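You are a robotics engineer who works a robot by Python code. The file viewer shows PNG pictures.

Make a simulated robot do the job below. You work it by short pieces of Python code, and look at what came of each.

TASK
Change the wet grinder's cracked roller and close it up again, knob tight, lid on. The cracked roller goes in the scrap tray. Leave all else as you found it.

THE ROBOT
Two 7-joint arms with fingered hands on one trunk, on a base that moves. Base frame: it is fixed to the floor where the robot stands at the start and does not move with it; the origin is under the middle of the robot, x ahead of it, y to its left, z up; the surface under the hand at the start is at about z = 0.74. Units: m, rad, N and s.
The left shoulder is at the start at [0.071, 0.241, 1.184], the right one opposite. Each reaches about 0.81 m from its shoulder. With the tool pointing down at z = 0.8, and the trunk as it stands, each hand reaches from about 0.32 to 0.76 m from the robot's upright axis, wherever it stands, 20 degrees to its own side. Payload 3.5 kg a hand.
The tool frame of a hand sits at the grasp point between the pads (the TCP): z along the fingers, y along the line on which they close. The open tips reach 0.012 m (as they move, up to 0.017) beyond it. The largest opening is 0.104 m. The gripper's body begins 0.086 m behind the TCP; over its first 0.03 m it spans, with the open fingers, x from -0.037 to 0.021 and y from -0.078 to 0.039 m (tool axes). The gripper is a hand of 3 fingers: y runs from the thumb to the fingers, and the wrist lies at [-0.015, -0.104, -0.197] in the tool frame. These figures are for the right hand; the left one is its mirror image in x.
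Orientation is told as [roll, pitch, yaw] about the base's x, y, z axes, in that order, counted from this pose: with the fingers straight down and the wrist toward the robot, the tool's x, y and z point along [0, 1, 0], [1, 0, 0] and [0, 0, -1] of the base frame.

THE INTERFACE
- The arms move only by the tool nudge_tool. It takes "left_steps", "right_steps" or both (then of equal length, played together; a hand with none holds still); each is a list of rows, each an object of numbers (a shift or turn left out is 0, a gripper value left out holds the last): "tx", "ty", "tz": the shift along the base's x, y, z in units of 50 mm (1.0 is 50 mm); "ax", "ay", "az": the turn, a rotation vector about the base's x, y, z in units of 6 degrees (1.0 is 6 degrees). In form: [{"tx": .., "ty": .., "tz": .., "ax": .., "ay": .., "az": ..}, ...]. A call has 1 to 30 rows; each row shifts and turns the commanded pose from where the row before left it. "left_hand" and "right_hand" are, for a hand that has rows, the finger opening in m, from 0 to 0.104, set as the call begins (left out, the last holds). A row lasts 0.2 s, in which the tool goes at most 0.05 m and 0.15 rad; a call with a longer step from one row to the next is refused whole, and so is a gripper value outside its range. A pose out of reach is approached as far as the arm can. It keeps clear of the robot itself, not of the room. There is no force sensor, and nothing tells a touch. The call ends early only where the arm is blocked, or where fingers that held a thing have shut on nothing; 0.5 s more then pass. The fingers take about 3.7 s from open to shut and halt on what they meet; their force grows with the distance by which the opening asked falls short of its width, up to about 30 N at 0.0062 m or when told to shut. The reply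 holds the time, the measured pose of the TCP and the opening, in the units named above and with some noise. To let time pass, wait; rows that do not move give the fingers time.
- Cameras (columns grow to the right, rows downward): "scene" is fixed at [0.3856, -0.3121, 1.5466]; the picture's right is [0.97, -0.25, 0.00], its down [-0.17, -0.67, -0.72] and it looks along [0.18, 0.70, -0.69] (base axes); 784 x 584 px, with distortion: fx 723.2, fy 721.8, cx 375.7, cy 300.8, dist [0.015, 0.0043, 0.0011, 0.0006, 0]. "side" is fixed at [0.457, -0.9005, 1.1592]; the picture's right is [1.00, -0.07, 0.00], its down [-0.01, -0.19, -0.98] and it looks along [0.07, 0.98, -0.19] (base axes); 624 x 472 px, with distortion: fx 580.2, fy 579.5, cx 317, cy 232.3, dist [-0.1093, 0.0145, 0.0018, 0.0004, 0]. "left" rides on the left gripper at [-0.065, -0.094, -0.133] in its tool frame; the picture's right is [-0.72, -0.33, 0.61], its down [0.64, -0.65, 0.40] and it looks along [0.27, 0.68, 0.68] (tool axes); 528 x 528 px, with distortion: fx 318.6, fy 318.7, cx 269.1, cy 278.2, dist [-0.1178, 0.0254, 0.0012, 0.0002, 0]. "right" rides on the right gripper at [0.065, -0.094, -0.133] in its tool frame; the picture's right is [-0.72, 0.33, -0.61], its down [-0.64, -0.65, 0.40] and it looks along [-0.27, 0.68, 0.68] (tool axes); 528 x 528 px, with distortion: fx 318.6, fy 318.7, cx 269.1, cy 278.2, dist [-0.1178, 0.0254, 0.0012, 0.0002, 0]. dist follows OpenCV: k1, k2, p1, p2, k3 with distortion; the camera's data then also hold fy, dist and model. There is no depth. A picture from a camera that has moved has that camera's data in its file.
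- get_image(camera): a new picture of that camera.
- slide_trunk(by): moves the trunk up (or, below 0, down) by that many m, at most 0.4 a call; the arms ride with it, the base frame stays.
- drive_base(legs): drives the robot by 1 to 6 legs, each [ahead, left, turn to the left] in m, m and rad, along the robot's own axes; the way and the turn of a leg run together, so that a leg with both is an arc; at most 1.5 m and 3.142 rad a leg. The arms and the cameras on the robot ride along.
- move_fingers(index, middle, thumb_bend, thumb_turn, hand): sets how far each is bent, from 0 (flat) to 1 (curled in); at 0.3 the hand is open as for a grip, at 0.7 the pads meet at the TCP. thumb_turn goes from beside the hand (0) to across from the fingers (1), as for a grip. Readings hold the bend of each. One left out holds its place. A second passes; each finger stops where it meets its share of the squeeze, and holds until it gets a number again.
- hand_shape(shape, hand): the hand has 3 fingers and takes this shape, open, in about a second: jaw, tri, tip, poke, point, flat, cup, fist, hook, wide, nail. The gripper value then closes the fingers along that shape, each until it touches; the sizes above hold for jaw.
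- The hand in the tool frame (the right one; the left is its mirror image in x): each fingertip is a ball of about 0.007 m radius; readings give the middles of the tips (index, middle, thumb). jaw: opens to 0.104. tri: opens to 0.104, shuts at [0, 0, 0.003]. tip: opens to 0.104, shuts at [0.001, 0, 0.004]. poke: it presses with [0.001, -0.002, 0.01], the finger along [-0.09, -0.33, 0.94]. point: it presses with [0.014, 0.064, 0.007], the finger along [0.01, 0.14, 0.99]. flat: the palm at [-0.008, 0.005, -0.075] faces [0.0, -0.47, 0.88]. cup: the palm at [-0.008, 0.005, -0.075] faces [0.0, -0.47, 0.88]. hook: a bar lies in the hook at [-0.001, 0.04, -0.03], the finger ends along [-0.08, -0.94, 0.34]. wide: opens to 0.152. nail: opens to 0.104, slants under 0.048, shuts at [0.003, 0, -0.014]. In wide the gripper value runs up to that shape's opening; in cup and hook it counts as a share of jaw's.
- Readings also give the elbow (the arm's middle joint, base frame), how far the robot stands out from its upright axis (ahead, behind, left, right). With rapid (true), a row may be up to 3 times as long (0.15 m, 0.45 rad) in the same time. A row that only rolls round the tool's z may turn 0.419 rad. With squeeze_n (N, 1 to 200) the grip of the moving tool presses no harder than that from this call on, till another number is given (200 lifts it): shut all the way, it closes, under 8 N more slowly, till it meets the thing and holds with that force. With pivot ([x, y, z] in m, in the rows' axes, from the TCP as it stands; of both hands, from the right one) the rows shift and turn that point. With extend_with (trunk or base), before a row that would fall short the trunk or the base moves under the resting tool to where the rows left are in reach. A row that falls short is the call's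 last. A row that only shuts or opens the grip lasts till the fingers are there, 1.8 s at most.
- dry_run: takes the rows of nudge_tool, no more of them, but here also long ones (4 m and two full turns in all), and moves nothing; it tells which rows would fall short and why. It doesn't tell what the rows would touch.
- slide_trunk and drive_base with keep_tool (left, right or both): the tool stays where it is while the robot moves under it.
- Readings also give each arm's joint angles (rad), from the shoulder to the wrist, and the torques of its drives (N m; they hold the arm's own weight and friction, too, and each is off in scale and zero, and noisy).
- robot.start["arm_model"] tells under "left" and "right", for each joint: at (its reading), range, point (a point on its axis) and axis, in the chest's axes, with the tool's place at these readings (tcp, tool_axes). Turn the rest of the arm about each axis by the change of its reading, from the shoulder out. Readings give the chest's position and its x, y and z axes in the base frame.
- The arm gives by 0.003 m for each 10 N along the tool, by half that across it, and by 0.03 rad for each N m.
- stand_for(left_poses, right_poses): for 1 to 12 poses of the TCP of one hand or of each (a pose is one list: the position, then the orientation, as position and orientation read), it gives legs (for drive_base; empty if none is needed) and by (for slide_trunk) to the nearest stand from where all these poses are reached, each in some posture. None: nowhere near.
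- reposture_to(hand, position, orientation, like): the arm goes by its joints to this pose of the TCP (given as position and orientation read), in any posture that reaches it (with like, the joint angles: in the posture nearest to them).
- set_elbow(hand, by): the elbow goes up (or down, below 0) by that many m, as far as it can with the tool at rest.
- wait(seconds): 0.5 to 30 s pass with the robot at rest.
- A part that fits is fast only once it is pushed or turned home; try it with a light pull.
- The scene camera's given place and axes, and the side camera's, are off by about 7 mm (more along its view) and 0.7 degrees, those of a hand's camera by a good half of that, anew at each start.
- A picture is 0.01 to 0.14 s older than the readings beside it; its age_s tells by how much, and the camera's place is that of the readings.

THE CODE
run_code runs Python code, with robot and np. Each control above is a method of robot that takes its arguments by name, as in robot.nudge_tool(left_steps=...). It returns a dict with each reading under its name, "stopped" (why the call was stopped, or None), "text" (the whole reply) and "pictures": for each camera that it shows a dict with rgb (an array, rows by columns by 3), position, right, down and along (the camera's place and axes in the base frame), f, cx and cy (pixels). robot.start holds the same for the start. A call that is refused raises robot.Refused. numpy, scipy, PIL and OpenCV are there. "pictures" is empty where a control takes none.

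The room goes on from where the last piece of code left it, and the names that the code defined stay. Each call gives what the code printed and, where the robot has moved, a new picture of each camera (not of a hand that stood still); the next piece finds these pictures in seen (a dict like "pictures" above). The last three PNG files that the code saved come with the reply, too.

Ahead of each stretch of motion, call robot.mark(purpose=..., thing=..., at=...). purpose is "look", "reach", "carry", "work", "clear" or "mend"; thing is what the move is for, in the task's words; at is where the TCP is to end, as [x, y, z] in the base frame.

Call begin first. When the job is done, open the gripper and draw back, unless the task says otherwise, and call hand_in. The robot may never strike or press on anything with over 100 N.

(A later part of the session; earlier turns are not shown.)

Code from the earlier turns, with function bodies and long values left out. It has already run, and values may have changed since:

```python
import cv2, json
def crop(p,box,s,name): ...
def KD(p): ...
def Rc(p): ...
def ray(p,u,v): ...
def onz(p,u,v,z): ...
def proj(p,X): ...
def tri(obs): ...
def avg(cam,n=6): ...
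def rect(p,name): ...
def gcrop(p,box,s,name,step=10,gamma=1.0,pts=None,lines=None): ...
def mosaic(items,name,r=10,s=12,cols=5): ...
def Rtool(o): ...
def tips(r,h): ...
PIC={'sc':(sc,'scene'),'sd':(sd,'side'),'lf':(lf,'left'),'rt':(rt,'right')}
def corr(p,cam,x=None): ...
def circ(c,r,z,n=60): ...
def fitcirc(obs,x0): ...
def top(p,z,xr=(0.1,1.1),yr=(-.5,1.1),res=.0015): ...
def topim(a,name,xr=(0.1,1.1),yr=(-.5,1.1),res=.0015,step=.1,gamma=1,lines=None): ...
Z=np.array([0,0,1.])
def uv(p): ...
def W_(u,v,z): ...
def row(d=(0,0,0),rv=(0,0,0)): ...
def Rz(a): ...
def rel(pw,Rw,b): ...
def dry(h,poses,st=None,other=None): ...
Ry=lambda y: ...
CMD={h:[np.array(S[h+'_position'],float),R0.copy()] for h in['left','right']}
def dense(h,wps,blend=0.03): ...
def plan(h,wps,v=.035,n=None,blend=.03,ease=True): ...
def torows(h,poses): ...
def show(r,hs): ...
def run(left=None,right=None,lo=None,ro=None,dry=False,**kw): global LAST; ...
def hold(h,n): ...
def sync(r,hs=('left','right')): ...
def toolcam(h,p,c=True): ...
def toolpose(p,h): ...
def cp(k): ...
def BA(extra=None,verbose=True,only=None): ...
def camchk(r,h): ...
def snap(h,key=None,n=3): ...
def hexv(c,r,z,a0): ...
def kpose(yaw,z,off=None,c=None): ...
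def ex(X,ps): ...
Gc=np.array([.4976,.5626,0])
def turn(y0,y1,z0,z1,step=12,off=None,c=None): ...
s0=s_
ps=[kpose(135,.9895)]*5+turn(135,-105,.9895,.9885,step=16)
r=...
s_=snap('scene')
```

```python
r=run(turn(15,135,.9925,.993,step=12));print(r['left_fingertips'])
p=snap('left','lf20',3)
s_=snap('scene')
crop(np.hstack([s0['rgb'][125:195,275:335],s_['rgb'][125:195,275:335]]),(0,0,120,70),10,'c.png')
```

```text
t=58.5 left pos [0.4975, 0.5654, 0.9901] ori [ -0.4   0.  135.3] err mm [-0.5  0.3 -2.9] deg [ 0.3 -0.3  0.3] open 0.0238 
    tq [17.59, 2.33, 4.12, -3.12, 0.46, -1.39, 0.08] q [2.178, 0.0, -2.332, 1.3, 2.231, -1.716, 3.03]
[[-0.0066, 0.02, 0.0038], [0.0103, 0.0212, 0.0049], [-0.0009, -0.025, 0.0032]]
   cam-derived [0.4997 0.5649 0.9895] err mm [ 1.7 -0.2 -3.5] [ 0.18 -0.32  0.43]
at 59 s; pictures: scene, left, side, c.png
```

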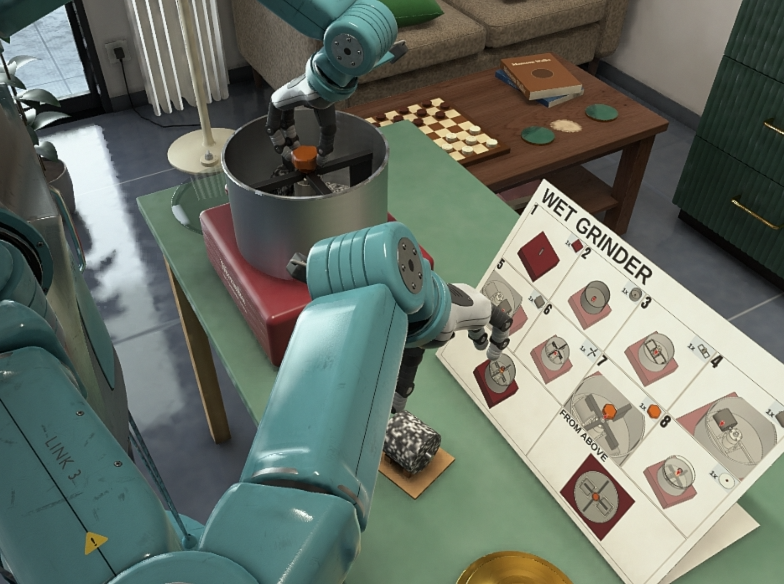

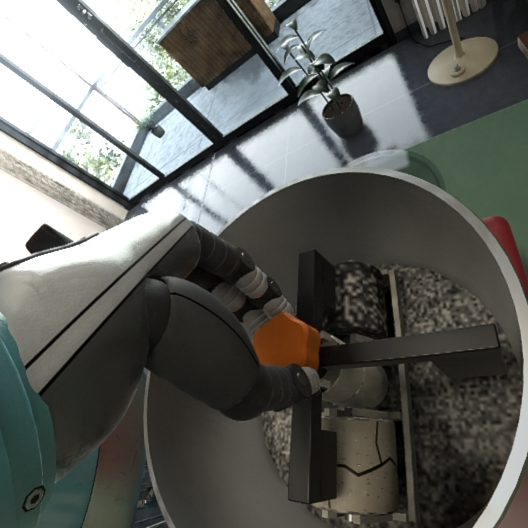

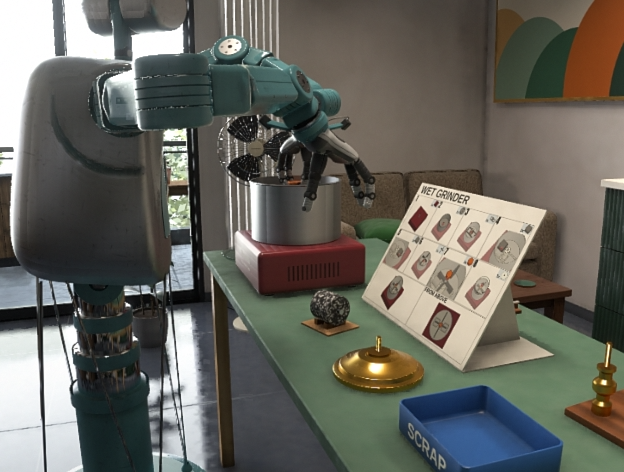

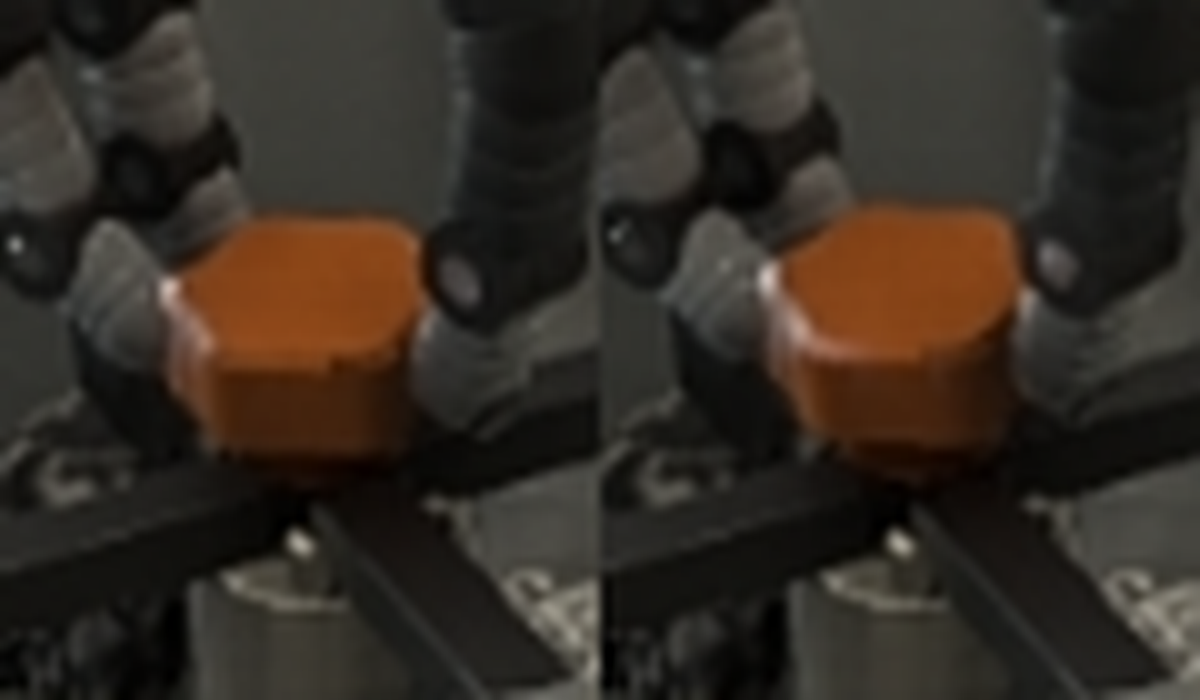

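```python
ps=[kpose(135,.990)]*5+turn(135,-105,.990,.9895,step=16)
r=run(ps,lo=.054)
r=run(hold('left',1),lo=0.0);print(r['left_fingertips'])
p=snap('left','lf21',3)
if not r['stopped'] and r['left_opening']>.02:
    r=run(turn(-105,-15,.9895,.9935,step=12));print(r['left_fingertips'])
    p=snap('left','lf22',3)
crop(np.hstack([PIC[k][0]['rgb'][290:410,230:350] for k in['lf18','lf21','lf19','lf22']]),(0,0,480,120),3.3,'b.png')
s_=snap('scene')
crop(np.hstack([s0['rgb'][125:195,275:335],s_['rgb'][125:195,275:335]]),(0,0,120,70),10,'c.png')
```

```text
t=63.1 left pos [0.4934, 0.562, 0.9909] ori [  -0.1   -0.2 -105. ] err mm [-1.9  0.3  1.4] deg [-0.2  0.2 -0. ] open 0.0545 
    tq [14.09, 0.84, 5.1, -0.7, 0.65, -0.17, 0.04] q [1.803, 0.616, -1.702, 1.433, 2.293, -1.347, -1.384]
t=64.8 left pos [0.4932, 0.5618, 0.9893] ori [  -0.2   -0.1 -105.1] err mm [-2.1  0.1 -0.2] deg [ 0.   0.2 -0.1] open 0.0268 
    tq [13.59, -0.24, 5.8, -0.35, 0.86, 0.32, 0.02] q [1.805, 0.614, -1.703, 1.433, 2.29, -1.347, -1.384]
[[-0.0039, 0.0195, 0.0045], [0.0112, 0.0206, 0.0047], [-0.0007, -0.0248, 0.0036]]
   cam-derived [0.4947 0.5626 0.9898] err mm [-0.6  0.9  0.3] [-0.02  0.1   0.07]
t=67.2 left pos [0.4978, 0.5571, 0.9896] ori [ -0.3  -0.1 -15.1] err mm [-0.7 -3.2 -3.9] deg [-0.3 -0.  -0.1] open 0.0261 
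    tq [13.91, 1.39, 7.4, -2.8, -0.67, 0.15, 0.05] q [2.215, 0.747, -2.152, 2.131, 1.171, -0.77, 1.059]
[[-0.0047, 0.0198, 0.0041], [0.0112, 0.0206, 0.0047], [0.0004, -0.0254, 0.0034]]
   cam-derived [0.498  0.5602 0.9906] err mm [-0.5 -0.1 -2.9] [-0.1  -0.07  0.  ]
at 67 s; pictures: scene, left, side, b.png, c.png
```

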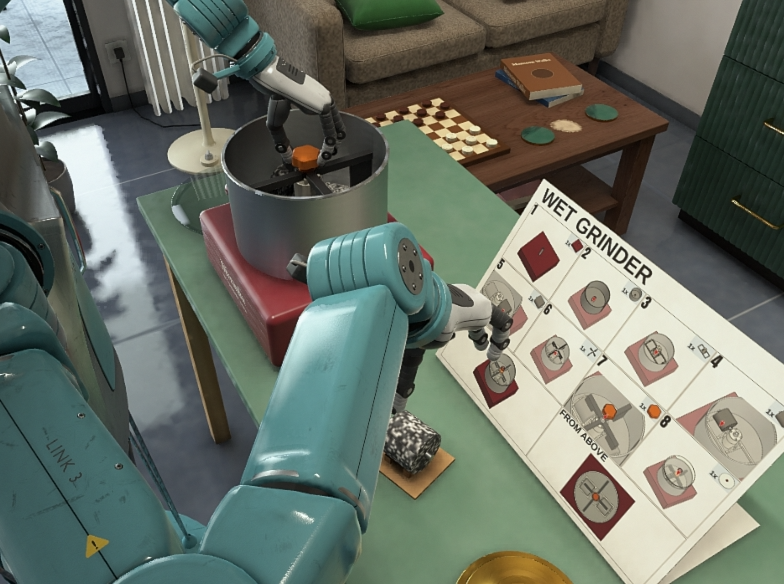

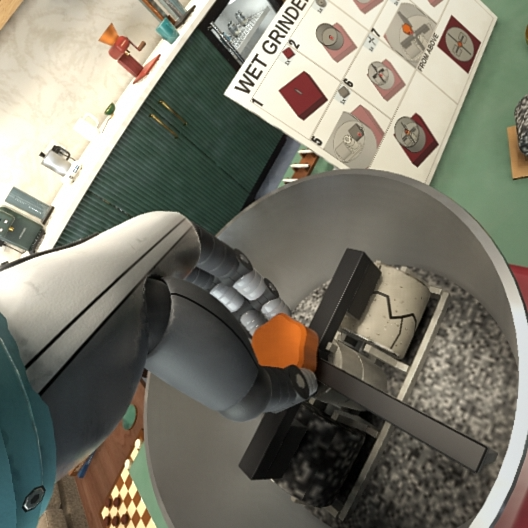

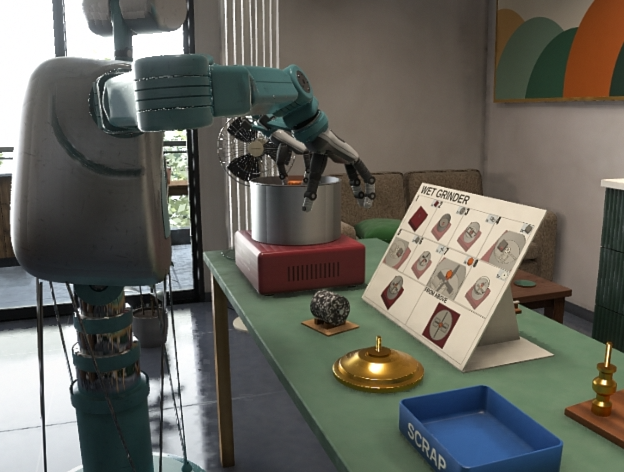

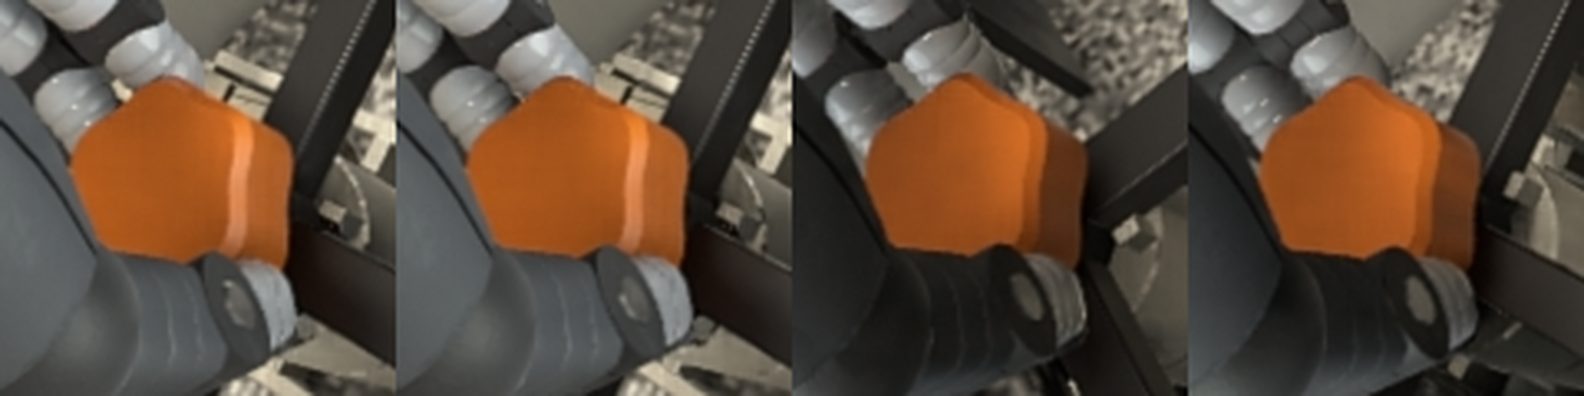

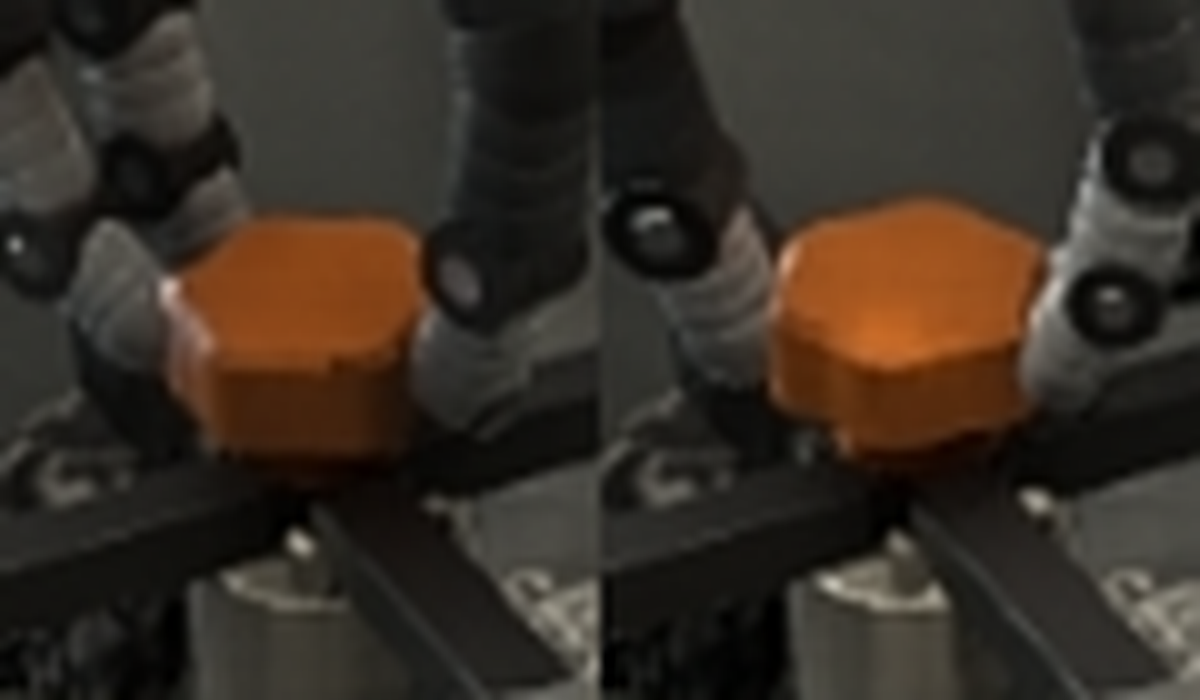

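```python
def zerr(r,p,h='left'): return (r[h+'_position'][2]+toolpose(p,h)[0][2])/2-CMD[h][0][2]
r=run(turn(-15,85,.9935,.994,step=12));p=snap('left','lf23',2);print(zerr(r,p))
if zerr(r,p)<-.0018:
    r=run(turn(85,135,.994,.9942,step=12));p=snap('left','lf24',2);print(zerr(r,p))
s_=snap('scene')
crop(np.hstack([s0['rgb'][125:195,275:335],s_['rgb'][125:195,275:335]]),(0,0,120,70),10,'c.png')
```

```text
t=69.6 left pos [0.5009, 0.5632, 0.9898] ori [-0.3 -0.1 85.1] err mm [ 1.2 -0.7 -4.2] deg [ 0.  -0.3  0.1] open 0.0258 
    tq [15.86, 2.05, 6.01, -1.01, 0.39, -1.87, 0.0] q [2.101, 0.232, -2.016, 1.745, 1.571, -1.738, 2.621]
   cam-derived [0.5017 0.5642 0.9909] err mm [ 2.   0.3 -3.1] [ 0.15 -0.3   0.12]
-0.0036652285287677167
t=71.2 left pos [0.499, 0.5665, 0.9912] ori [ -0.2   0.  134.8] err mm [ 1.   1.4 -3. ] deg [ 0.2 -0.2 -0.2] open 0.0247 
    tq [17.72, 2.5, 4.01, -2.47, 0.97, -1.96, -0.02] q [2.197, -0.009, -2.354, 1.302, 2.248, -1.705, 3.007]
   cam-derived [0.5005 0.5662 0.9898] err mm [ 2.5  1.1 -4.4] [ 0.13 -0.1  -0.15]
-0.003675149992854454
at 71 s; pictures: scene, left, side, c.png
```

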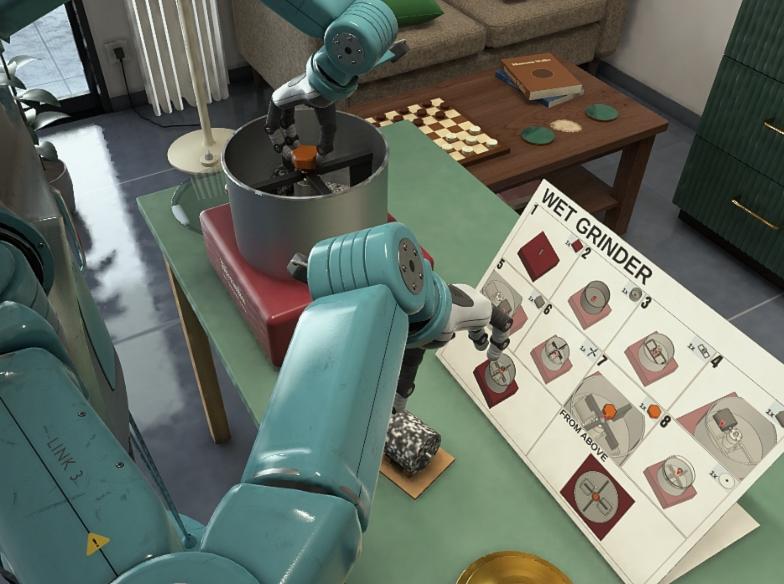

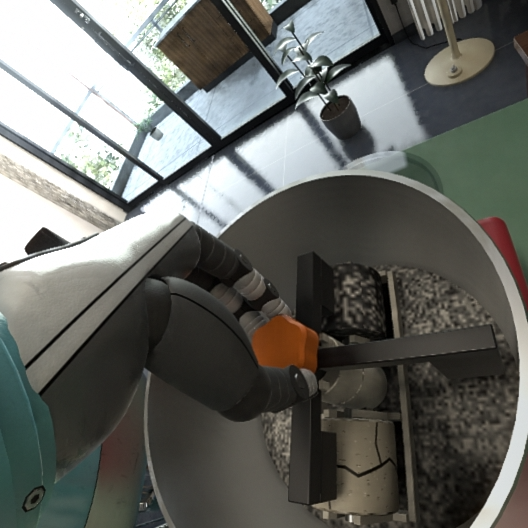

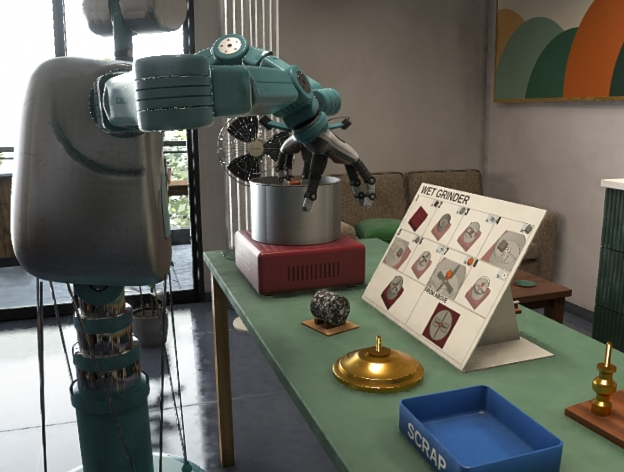

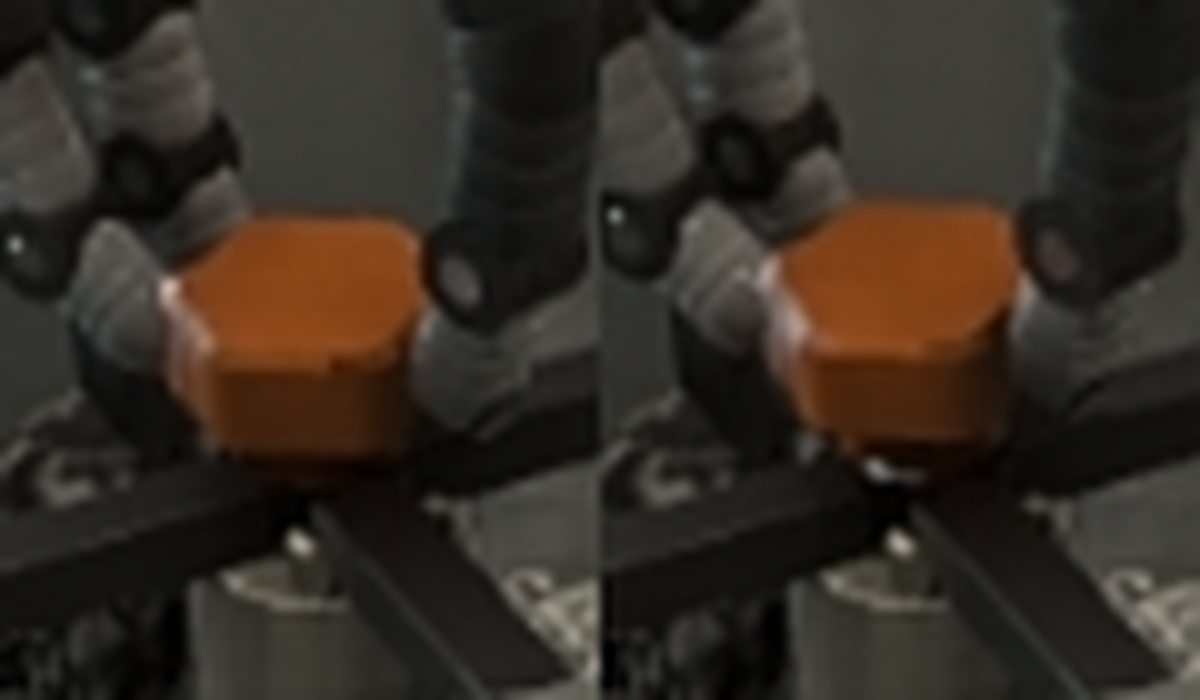

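```python
def stroke_out(z,tag):
    r=run([kpose(135,z+.0005)]*5+turn(135,-105,z+.0005,z,step=16),lo=.054)
    if r['stopped']: return 'stop'
    r=run(hold('left',1),lo=0.0);snap('left',tag+'a',2)
    if r['stopped'] or r['left_opening']<.02: return 'stop'
    r=run(turn(-105,30,z,z+.004,step=13));p=snap('left',tag+'b',2);print(zerr(r,p))
    if r['stopped'] or zerr(r,p)>-.0018: return 'free?'
    r=run(turn(30,135,z+.004,z+.0045,step=13));p=snap('left',tag+'c',2);print(zerr(r,p))
    if r['stopped'] or zerr(r,p)>-.0018: return 'free?'
    return 'held'
print(stroke_out(.9905,'s5'))
s_=snap('scene')
crop(np.hstack([s0['rgb'][125:195,275:335],s_['rgb'][125:195,275:335]]),(0,0,120,70),10,'c.png')
```

```text
t=75.8 left pos [0.4934, 0.5603, 0.9925] ori [  -0.2   -0.1 -105.3] err mm [-1.9 -1.4  2. ] deg [-0.   0.2 -0.3] open 0.0539 
    tq [13.23, 0.66, 5.37, -0.69, 0.55, -0.19, 0.04] q [1.803, 0.614, -1.696, 1.435, 2.288, -1.353, -1.379]
t=77.5 left pos [0.494, 0.5603, 0.9915] ori [  -0.2    0.1 -105. ] err mm [-1.3 -1.4  1. ] deg [ 0.2  0.1 -0. ] open 0.029 
    tq [15.01, 1.33, 5.46, -0.18, 0.57, 0.13, 0.14] q [1.805, 0.614, -1.7, 1.436, 2.286, -1.349, -1.375]
   cam-derived [0.4933 0.5617 0.9912] err mm [-2.  -0.   0.7] [0.   0.13 0.11]
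t=80.3 left pos [0.4994, 0.5601, 0.9913] ori [-0.5 -0.1 29.9] err mm [-0.5 -1.5 -3.2] deg [-0.4 -0.4 -0.1] open 0.0263 
    tq [14.25, 1.49, 5.43, -0.74, 0.01, -1.03, -0.08] q [2.169, 0.522, -2.056, 2.128, 1.133, -1.332, 1.939]
   cam-derived [0.5001 0.561  0.9919] err mm [ 0.2 -0.7 -2.6] [-0.37 -0.26 -0.08]
-0.002913897242889818
t=82.8 left pos [0.4993, 0.5672, 0.9919] ori [ -0.5   0.  135. ] err mm [ 1.3  2.1 -3.1] deg [ 0.4 -0.4  0. ] open 0.0257 
    tq [16.87, 2.37, 3.54, -2.49, 0.72, -1.66, 0.0] q [2.192, -0.003, -2.347, 1.304, 2.241, -1.709, 3.018]
   cam-derived [0.4994 0.5667 0.9939] err mm [ 1.5  1.6 -1.1] [ 0.32 -0.43  0.12]
-0.0021154211946240453
held
at 83 s; pictures: scene, side, c.png
```

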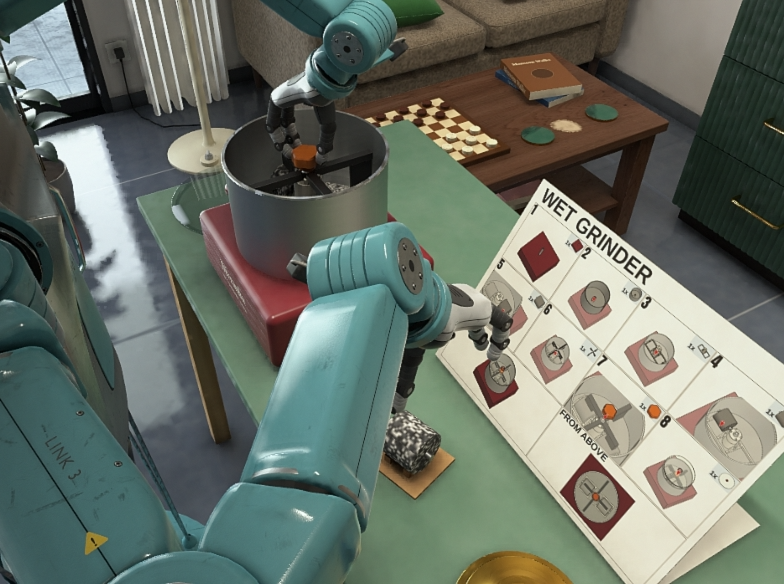

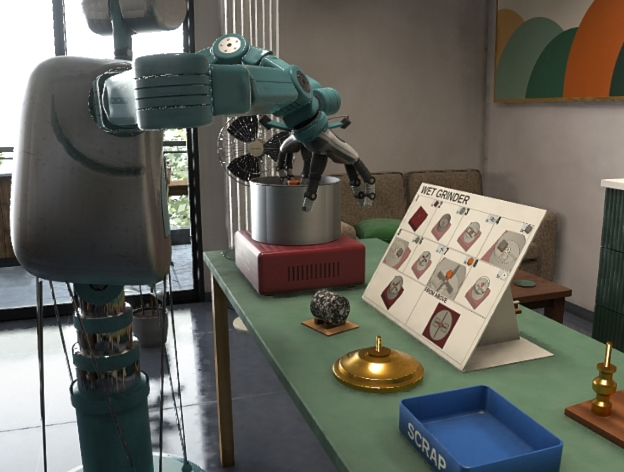

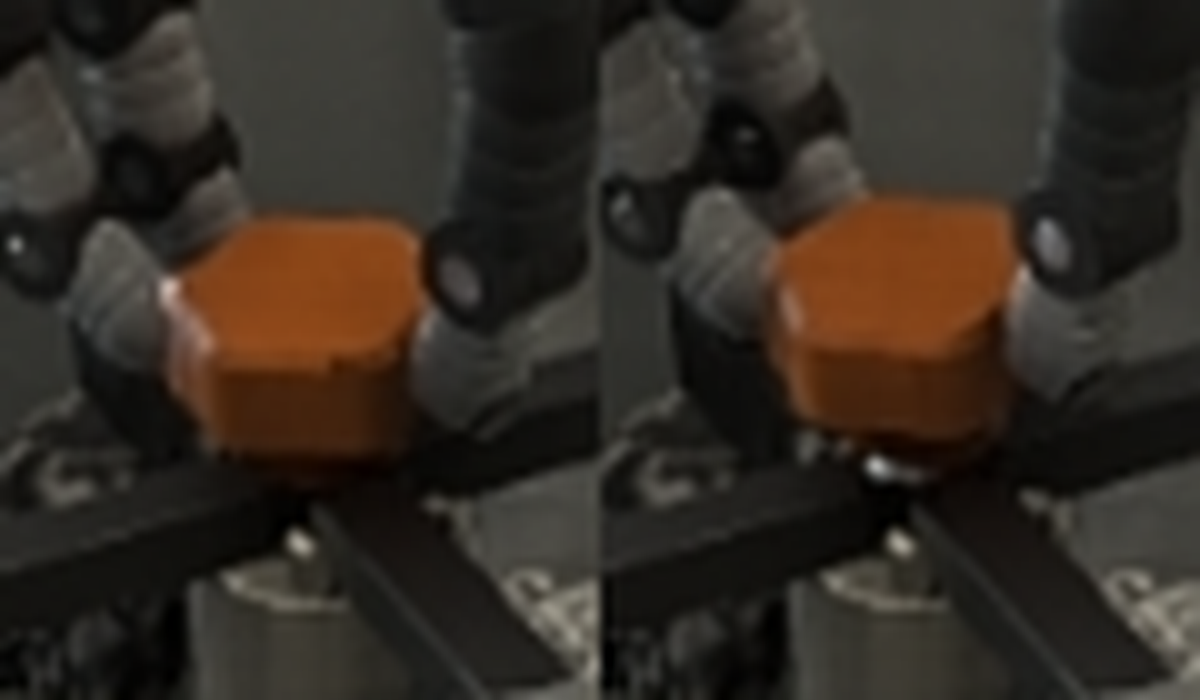

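```python
def omask(p,box):
    a=p['rgb'][box[1]:box[3],box[0]:box[2]].astype(float)
    m=np.clip(((a[...,0]-a[...,2])/(a[...,0]+a[...,2]+20)-.2)/.3,0,1);return m
def shift(k1,k2,box):
    g=lambda k:cv2.cvtColor(PIC[k][0]['rgb'],cv2.COLOR_RGB2GRAY)[box[1]:box[3],box[0]:box[2]].astype(np.float32)
    w=np.eye(2,3,dtype=np.float32);cv2.findTransformECC(g(k1),g(k2),w,cv2.MOTION_TRANSLATION);return w[:,2]
for k in['lf12','lf13','lf17','lf20','lf24','s5c']:
    m=omask(PIC[k][0],(240,300,330,360));right=240+np.mean([np.argmax(r>.5)+r[np.argmax(r>.5):].sum() for r in m[38:55]])
    s=shift('lf12',k,(335,335,400,410));print(k,round(right,2),s,round(right-s[0],2))
for k in['lf10','lf15','lf18','lf21','s5a']:
    m=omask(PIC[k][0],(240,300,330,360));right=240+np.mean([np.argmax(r>.5)+r[np.argmax(r>.5):].sum() for r in m[38:50]])
    s=shift('lf10',k,(322,300,380,380));print(k,round(right,2),s,round(right-s[0],2))
l=cp('s5c');print(proj(l,[Gc+.98*Z,Gc+.981*Z]))
```

```text
lf12 319.99 [-0. -0.] 319.99
lf13 320.87 [ 0.9466 -0.1024] 319.92
lf17 320.6 [0.5861 0.3299] 320.01
lf20 320.4 [0.8104 1.3343] 319.59
lf24 318.67 [-0.2059  2.8787] 318.88
s5c 320.86 [1.5202 4.8477] 319.34
lf10 318.6 [-0.  0.] 318.6
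lf15 319.13 [0.7534 1.4955] 318.38
lf18 317.58 [-0.1003  2.7092] 317.68
lf21 318.03 [0.3268 3.4604] 317.7
s5a 318.89 [1.6333 4.7477] 317.26
[[290.755  356.2727]
 [289.8061 355.8718]]
at 83 s; pictures: none, as the robot has not moved
```

```python
s5=s_
print(stroke_out(.991,'s6'))
s_=snap('scene')
crop(np.hstack([s5['rgb'][125:195,275:335],s_['rgb'][125:195,275:335]]),(0,0,120,70),10,'c.png')
```

```text
t=87.6 left pos [0.4932, 0.5602, 0.992] ori [   0.1   -0.3 -105.2] err mm [-2.1 -1.5  1. ] deg [-0.3 -0.  -0.2] open 0.0542 
    tq [14.13, 1.27, 4.95, -0.2, 0.57, -0.07, 0.12] q [1.805, 0.62, -1.695, 1.438, 2.292, -1.353, -1.386]
t=89.5 left pos [0.4935, 0.5605, 0.9918] ori [   0.1   -0.1 -105. ] err mm [-1.8 -1.2  0.8] deg [-0.1 -0.1 -0. ] open 0.0269 
    tq [14.31, 1.23, 5.23, 0.02, 0.6, -0.05, 0.08] q [1.806, 0.62, -1.696, 1.44, 2.29, -1.349, -1.381]
   cam-derived [0.4954 0.5614 0.9927] err mm [ 0.1 -0.3  1.7] [-0.24 -0.16  0.04]
t=92.2 left pos [0.5004, 0.5611, 0.9938] ori [-0.2 -0.2 29.7] err mm [ 0.5 -0.5 -1.2] deg [-0.1 -0.3 -0.3] open 0.0251 
    tq [13.6, 1.26, 5.61, -0.28, -0.13, -0.72, 0.03] q [2.168, 0.525, -2.047, 2.131, 1.131, -1.34, 1.934]
   cam-derived [0.5009 0.5613 0.993 ] err mm [ 1.  -0.3 -2. ] [ 0.02 -0.34 -0.22]
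-0.0015895817456849093
free?
at 92 s; pictures: scene, left, side, c.png
```

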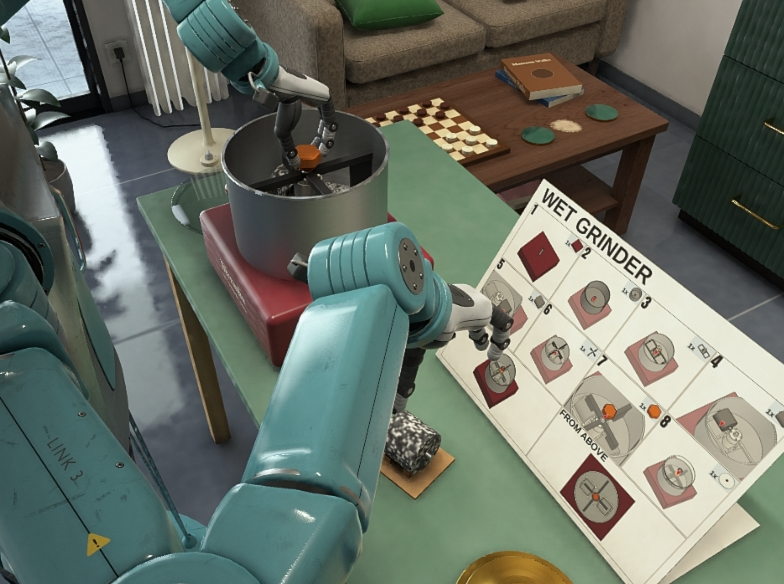

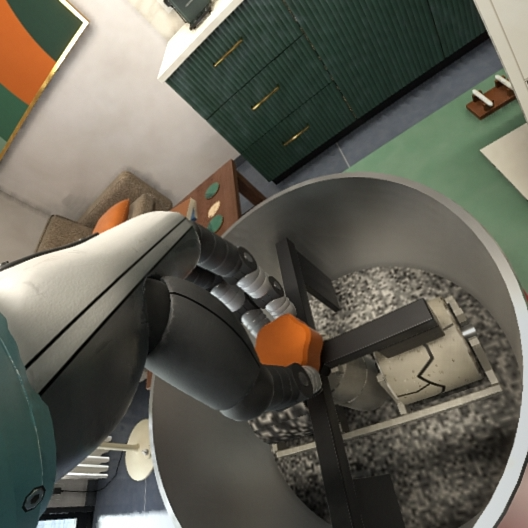

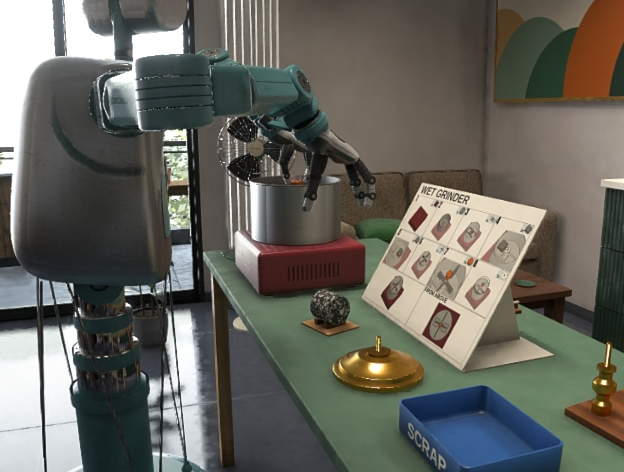

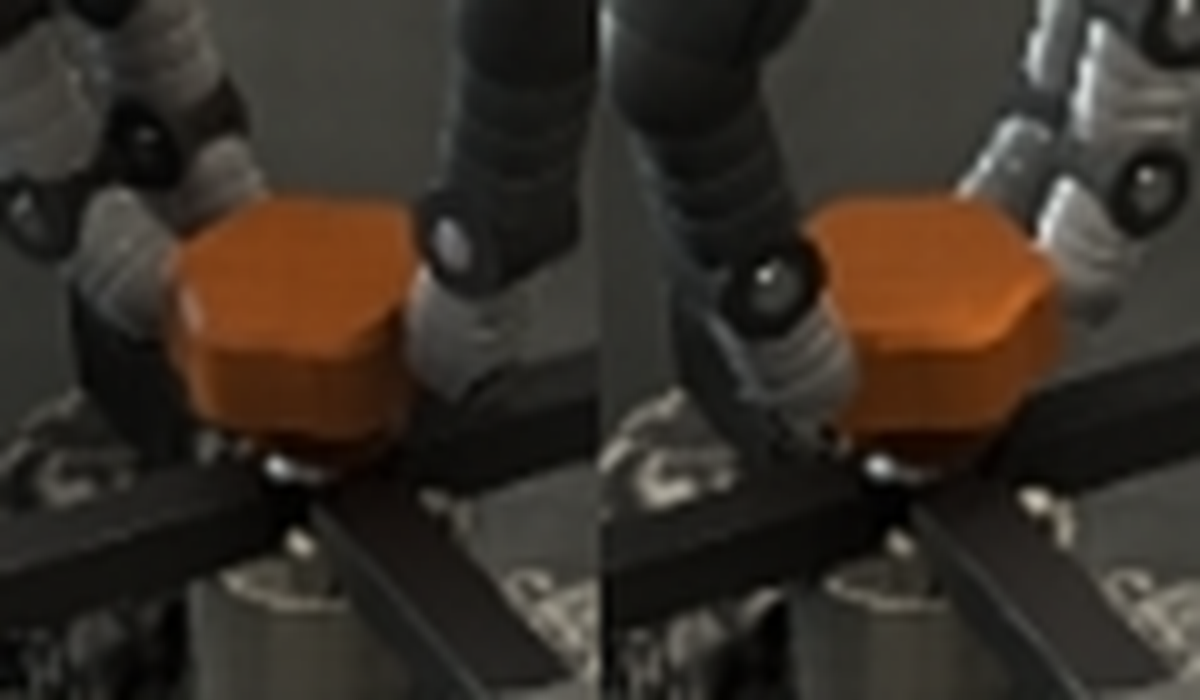

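```python
s6=s_
r=run(turn(30,135,.995,.996,step=13));p=snap('left','s6c',2);print(zerr(r,p),r['left_fingertips'])
s_=snap('scene')
crop(np.hstack([s5['rgb'][125:195,275:335],s_['rgb'][125:195,275:335]]),(0,0,120,70),10,'c.png')
crop(np.hstack([PIC[k][0]['rgb'][290:410,230:350] for k in['s5c','s6a','s6b','s6c']]),(0,0,480,120),3.3,'b.png')
```

```text
t=94.5 left pos [0.4981, 0.5657, 0.995] ori [ -0.1   0.3 135.1] err mm [ 0.1  0.6 -1. ] deg [-0.1 -0.3  0.1] open 0.0247 
    tq [17.92, 2.17, 3.55, -3.45, 0.33, -1.53, 0.06] q [2.201, -0.002, -2.346, 1.307, 2.251, -1.71, 3.011]
   cam-derived [0.4977 0.5649 0.9939] err mm [-0.3 -0.1 -2.1] [-0.23 -0.17  0.27]
-0.0015600287324892825 [[-0.0079, 0.019, 0.0033], [0.01, 0.0191, 0.0035], [-0.0033, -0.0254, 0.0032]]
at 95 s; pictures: scene, left, side, c.png, b.png
```

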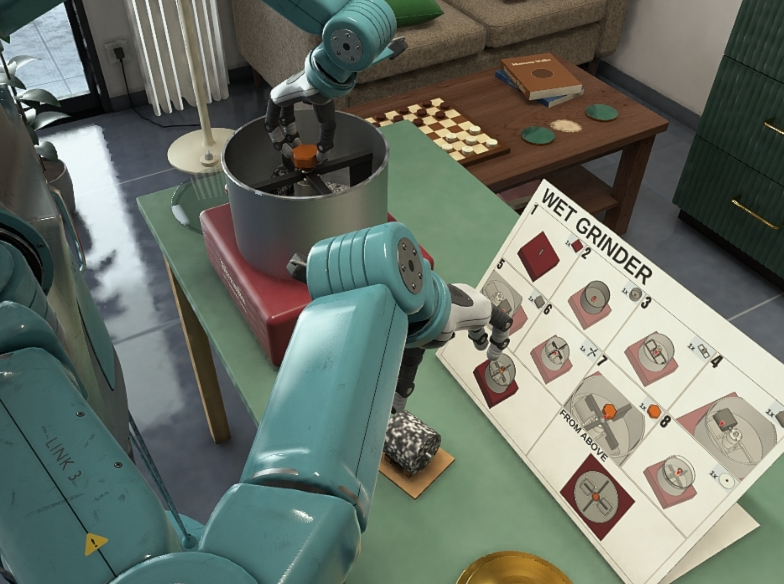

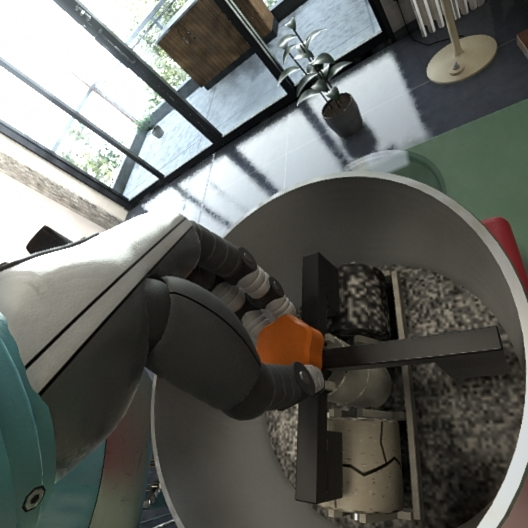

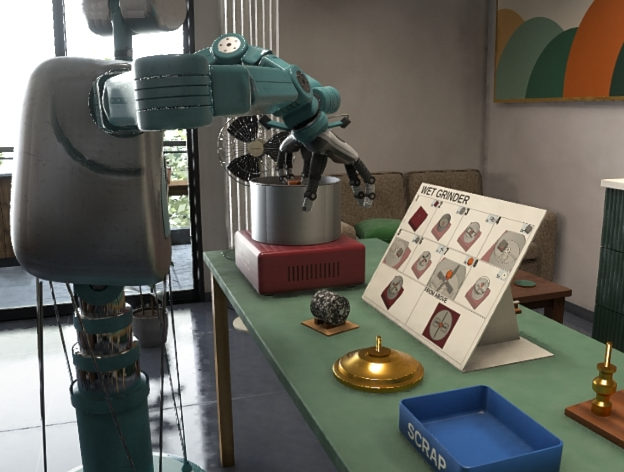

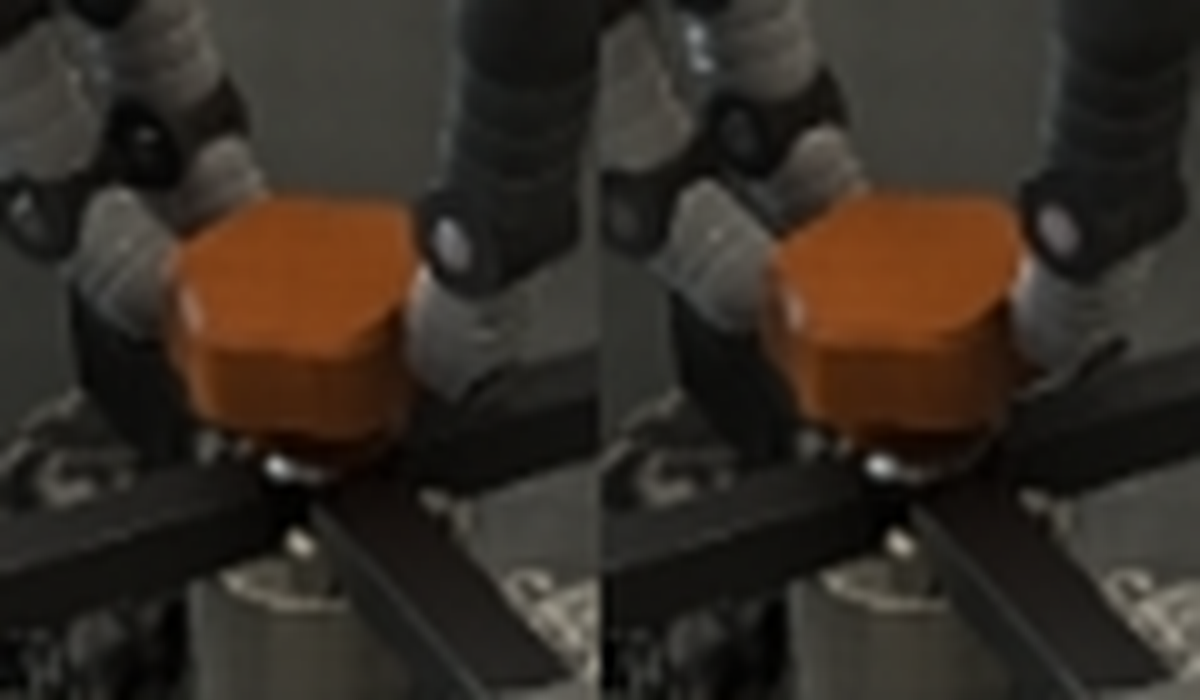

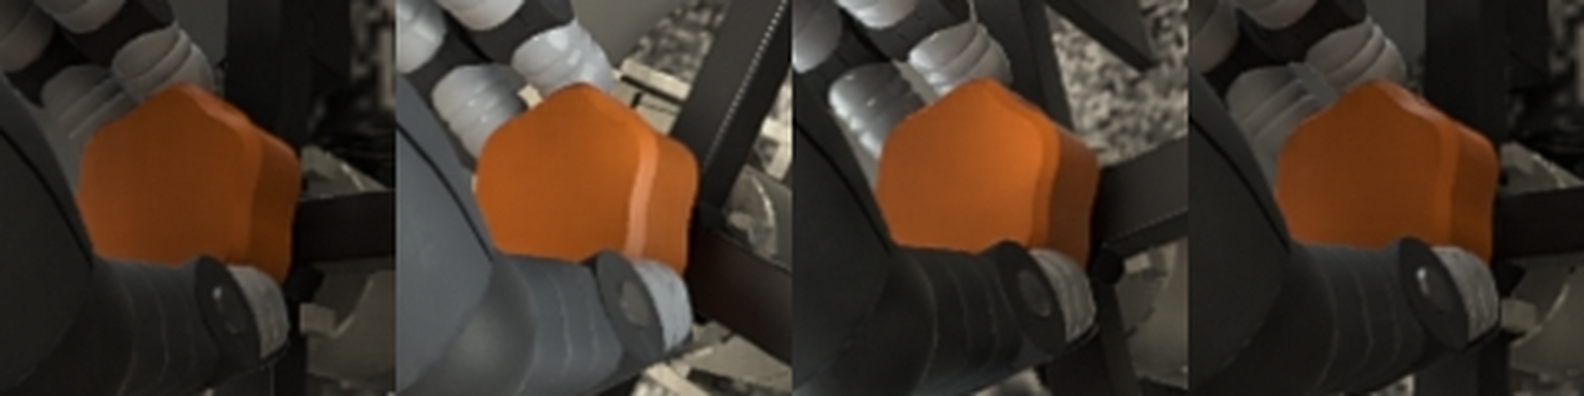

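```python
s6=s_
CMD['left'][0]=CMD['left'][0]+np.array([-.0004,-.0001,.0008])
z=.9918
r=run([kpose(135,z+.0015)]*5+turn(135,-108,z+.0015,z,step=16),lo=.054)
r=run(hold('left',1),lo=0.0);snap('left','s7a',2)
if not r['stopped'] and r['left_opening']>.02:
    r=run(turn(-108,0,z,z+.004,step=13));p=snap('left','s7b',2);print(zerr(r,p))
s_=snap('scene')
crop(np.hstack([s6['rgb'][125:195,275:335],s_['rgb'][125:195,275:335]]),(0,0,120,70),10,'c.png')
```

```text
t=99.4 left pos [0.4951, 0.5617, 0.9935] ori [   0.     0.1 -108.2] err mm [-0.1 -0.1  1.7] deg [ 0.1 -0.  -0.2] open 0.054 
    tq [13.7, 0.25, 4.91, -0.65, 0.65, -0.18, 0.06] q [1.806, 0.593, -1.695, 1.403, 2.297, -1.395, -1.433]
t=101.4 left pos [0.4947, 0.561, 0.9932] ori [  -0.1    0.1 -108.2] err mm [-0.5 -0.8  1.4] deg [ 0.1  0.1 -0.2] open 0.0267 
    tq [14.86, 0.67, 5.24, -0.56, 0.64, 0.18, 0.03] q [1.805, 0.595, -1.696, 1.407, 2.295, -1.391, -1.428]
   cam-derived [0.4943 0.5616 0.9931] err mm [-0.9 -0.2  1.3] [ 0.13 -0.   -0.01]
t=103.7 left pos [0.4994, 0.5591, 0.9973] ori [-0.3 -0.3 -0.2] err mm [ 0.3 -1.5  1.5] deg [-0.3 -0.3 -0.2] open 0.0261 
    tq [10.76, -0.29, 4.87, -0.54, -0.35, -0.15, 0.08] q [2.183, 0.709, -2.079, 2.168, 1.082, -0.988, 1.386]
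   cam-derived [0.4967 0.5606 0.9967] err mm [-2.4 -0.   0.9] [-0.26 -0.33 -0.13]
0.0011783874490296498
at 104 s; pictures: scene, left, side, c.png
```

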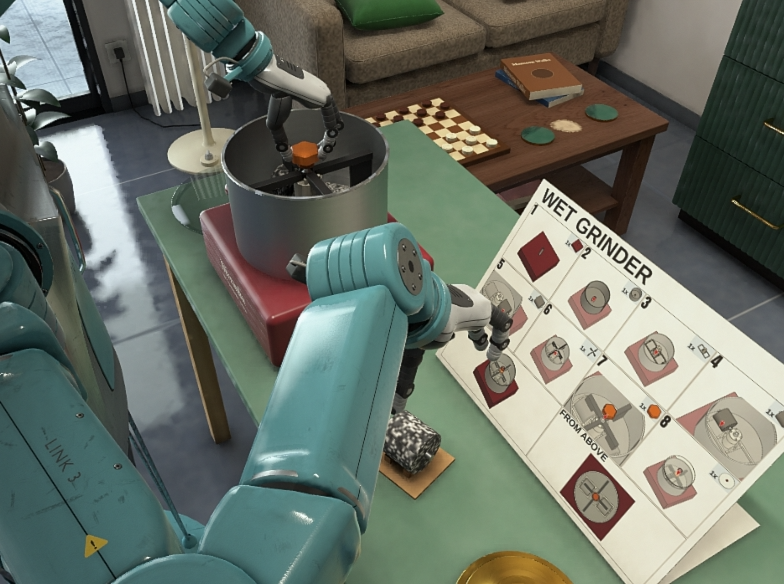

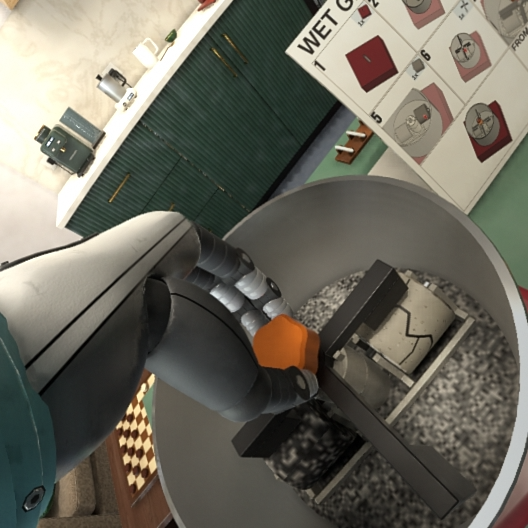

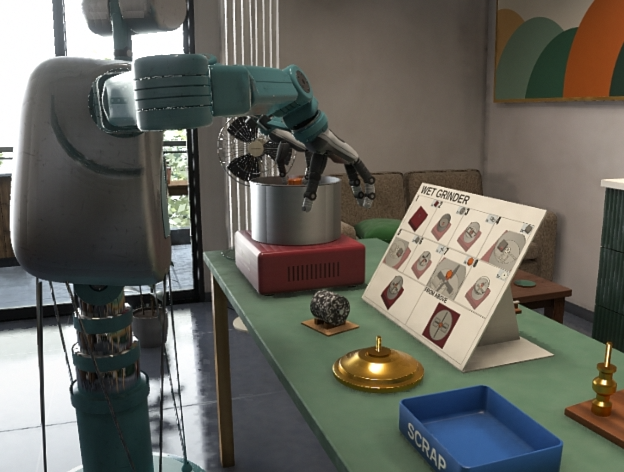

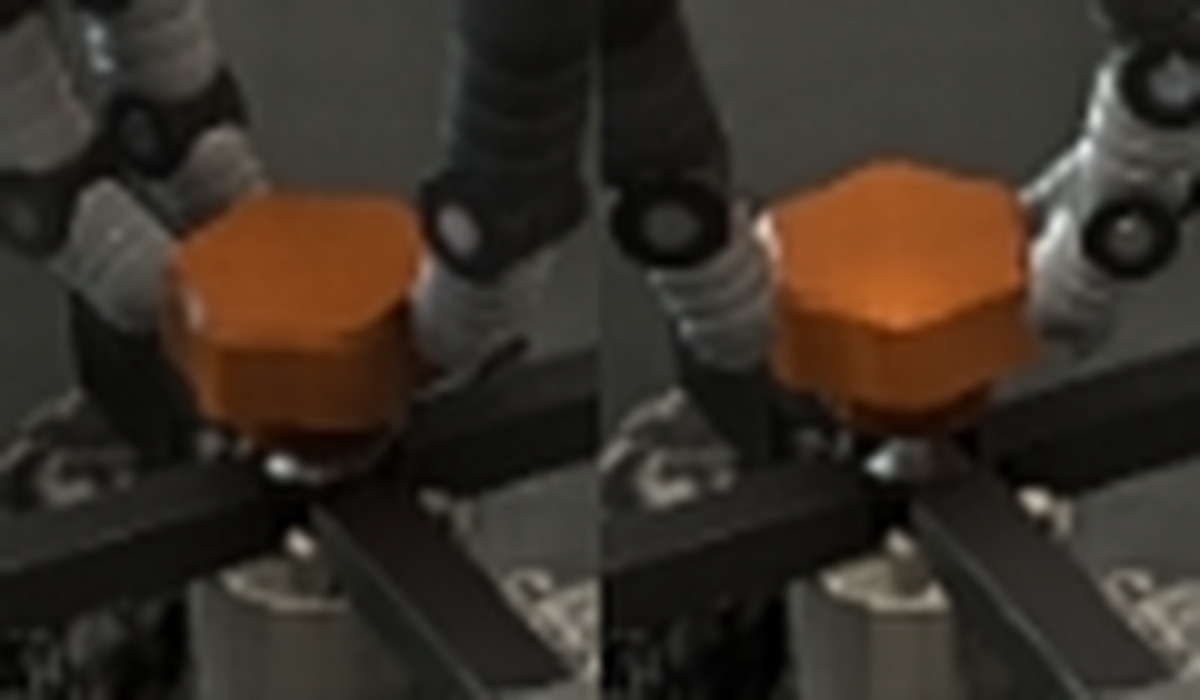

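```python
CMD['left'][0]=CMD['left'][0]+np.array([-.0006,-.0005,.0012])
KP=W_(.535,.175,.7655);KYAW=0
robot.mark(purpose='carry',thing='knob',at=KP.tolist())
p0=CMD['left'][0];R=CMD['left'][1]
ps=[(p0+.006*Z,R),(p0+.018*Z,R)]
sv=CMD['left'];CMD['left']=list(ps[-1]);ps+=plan('left',[(p0+.06*Z,R),(W_(.55,.215,1.055),R),(W_(.535,.175,1.02),R)],v=.04,blend=.03);CMD['left']=sv
run(ps+[(KP+.1*Z,Ry(KYAW)),(KP,Ry(KYAW))],dry=True)
run(ps+[(KP+.1*Z,Ry(-30)),(KP,Ry(-30))],dry=True)
print(uv(CMD['right'][0]),uv(np.array(seen['right']['position'])) if 'right' in seen else uv(PIC['rt2'][0]['position']))
```

```text
14 rows: ['every row is in reach']
14 rows: ['every row is in reach']
[ 0.569  -0.0258] [0.4652 0.0214]
at 104 s; pictures: scene, side
```

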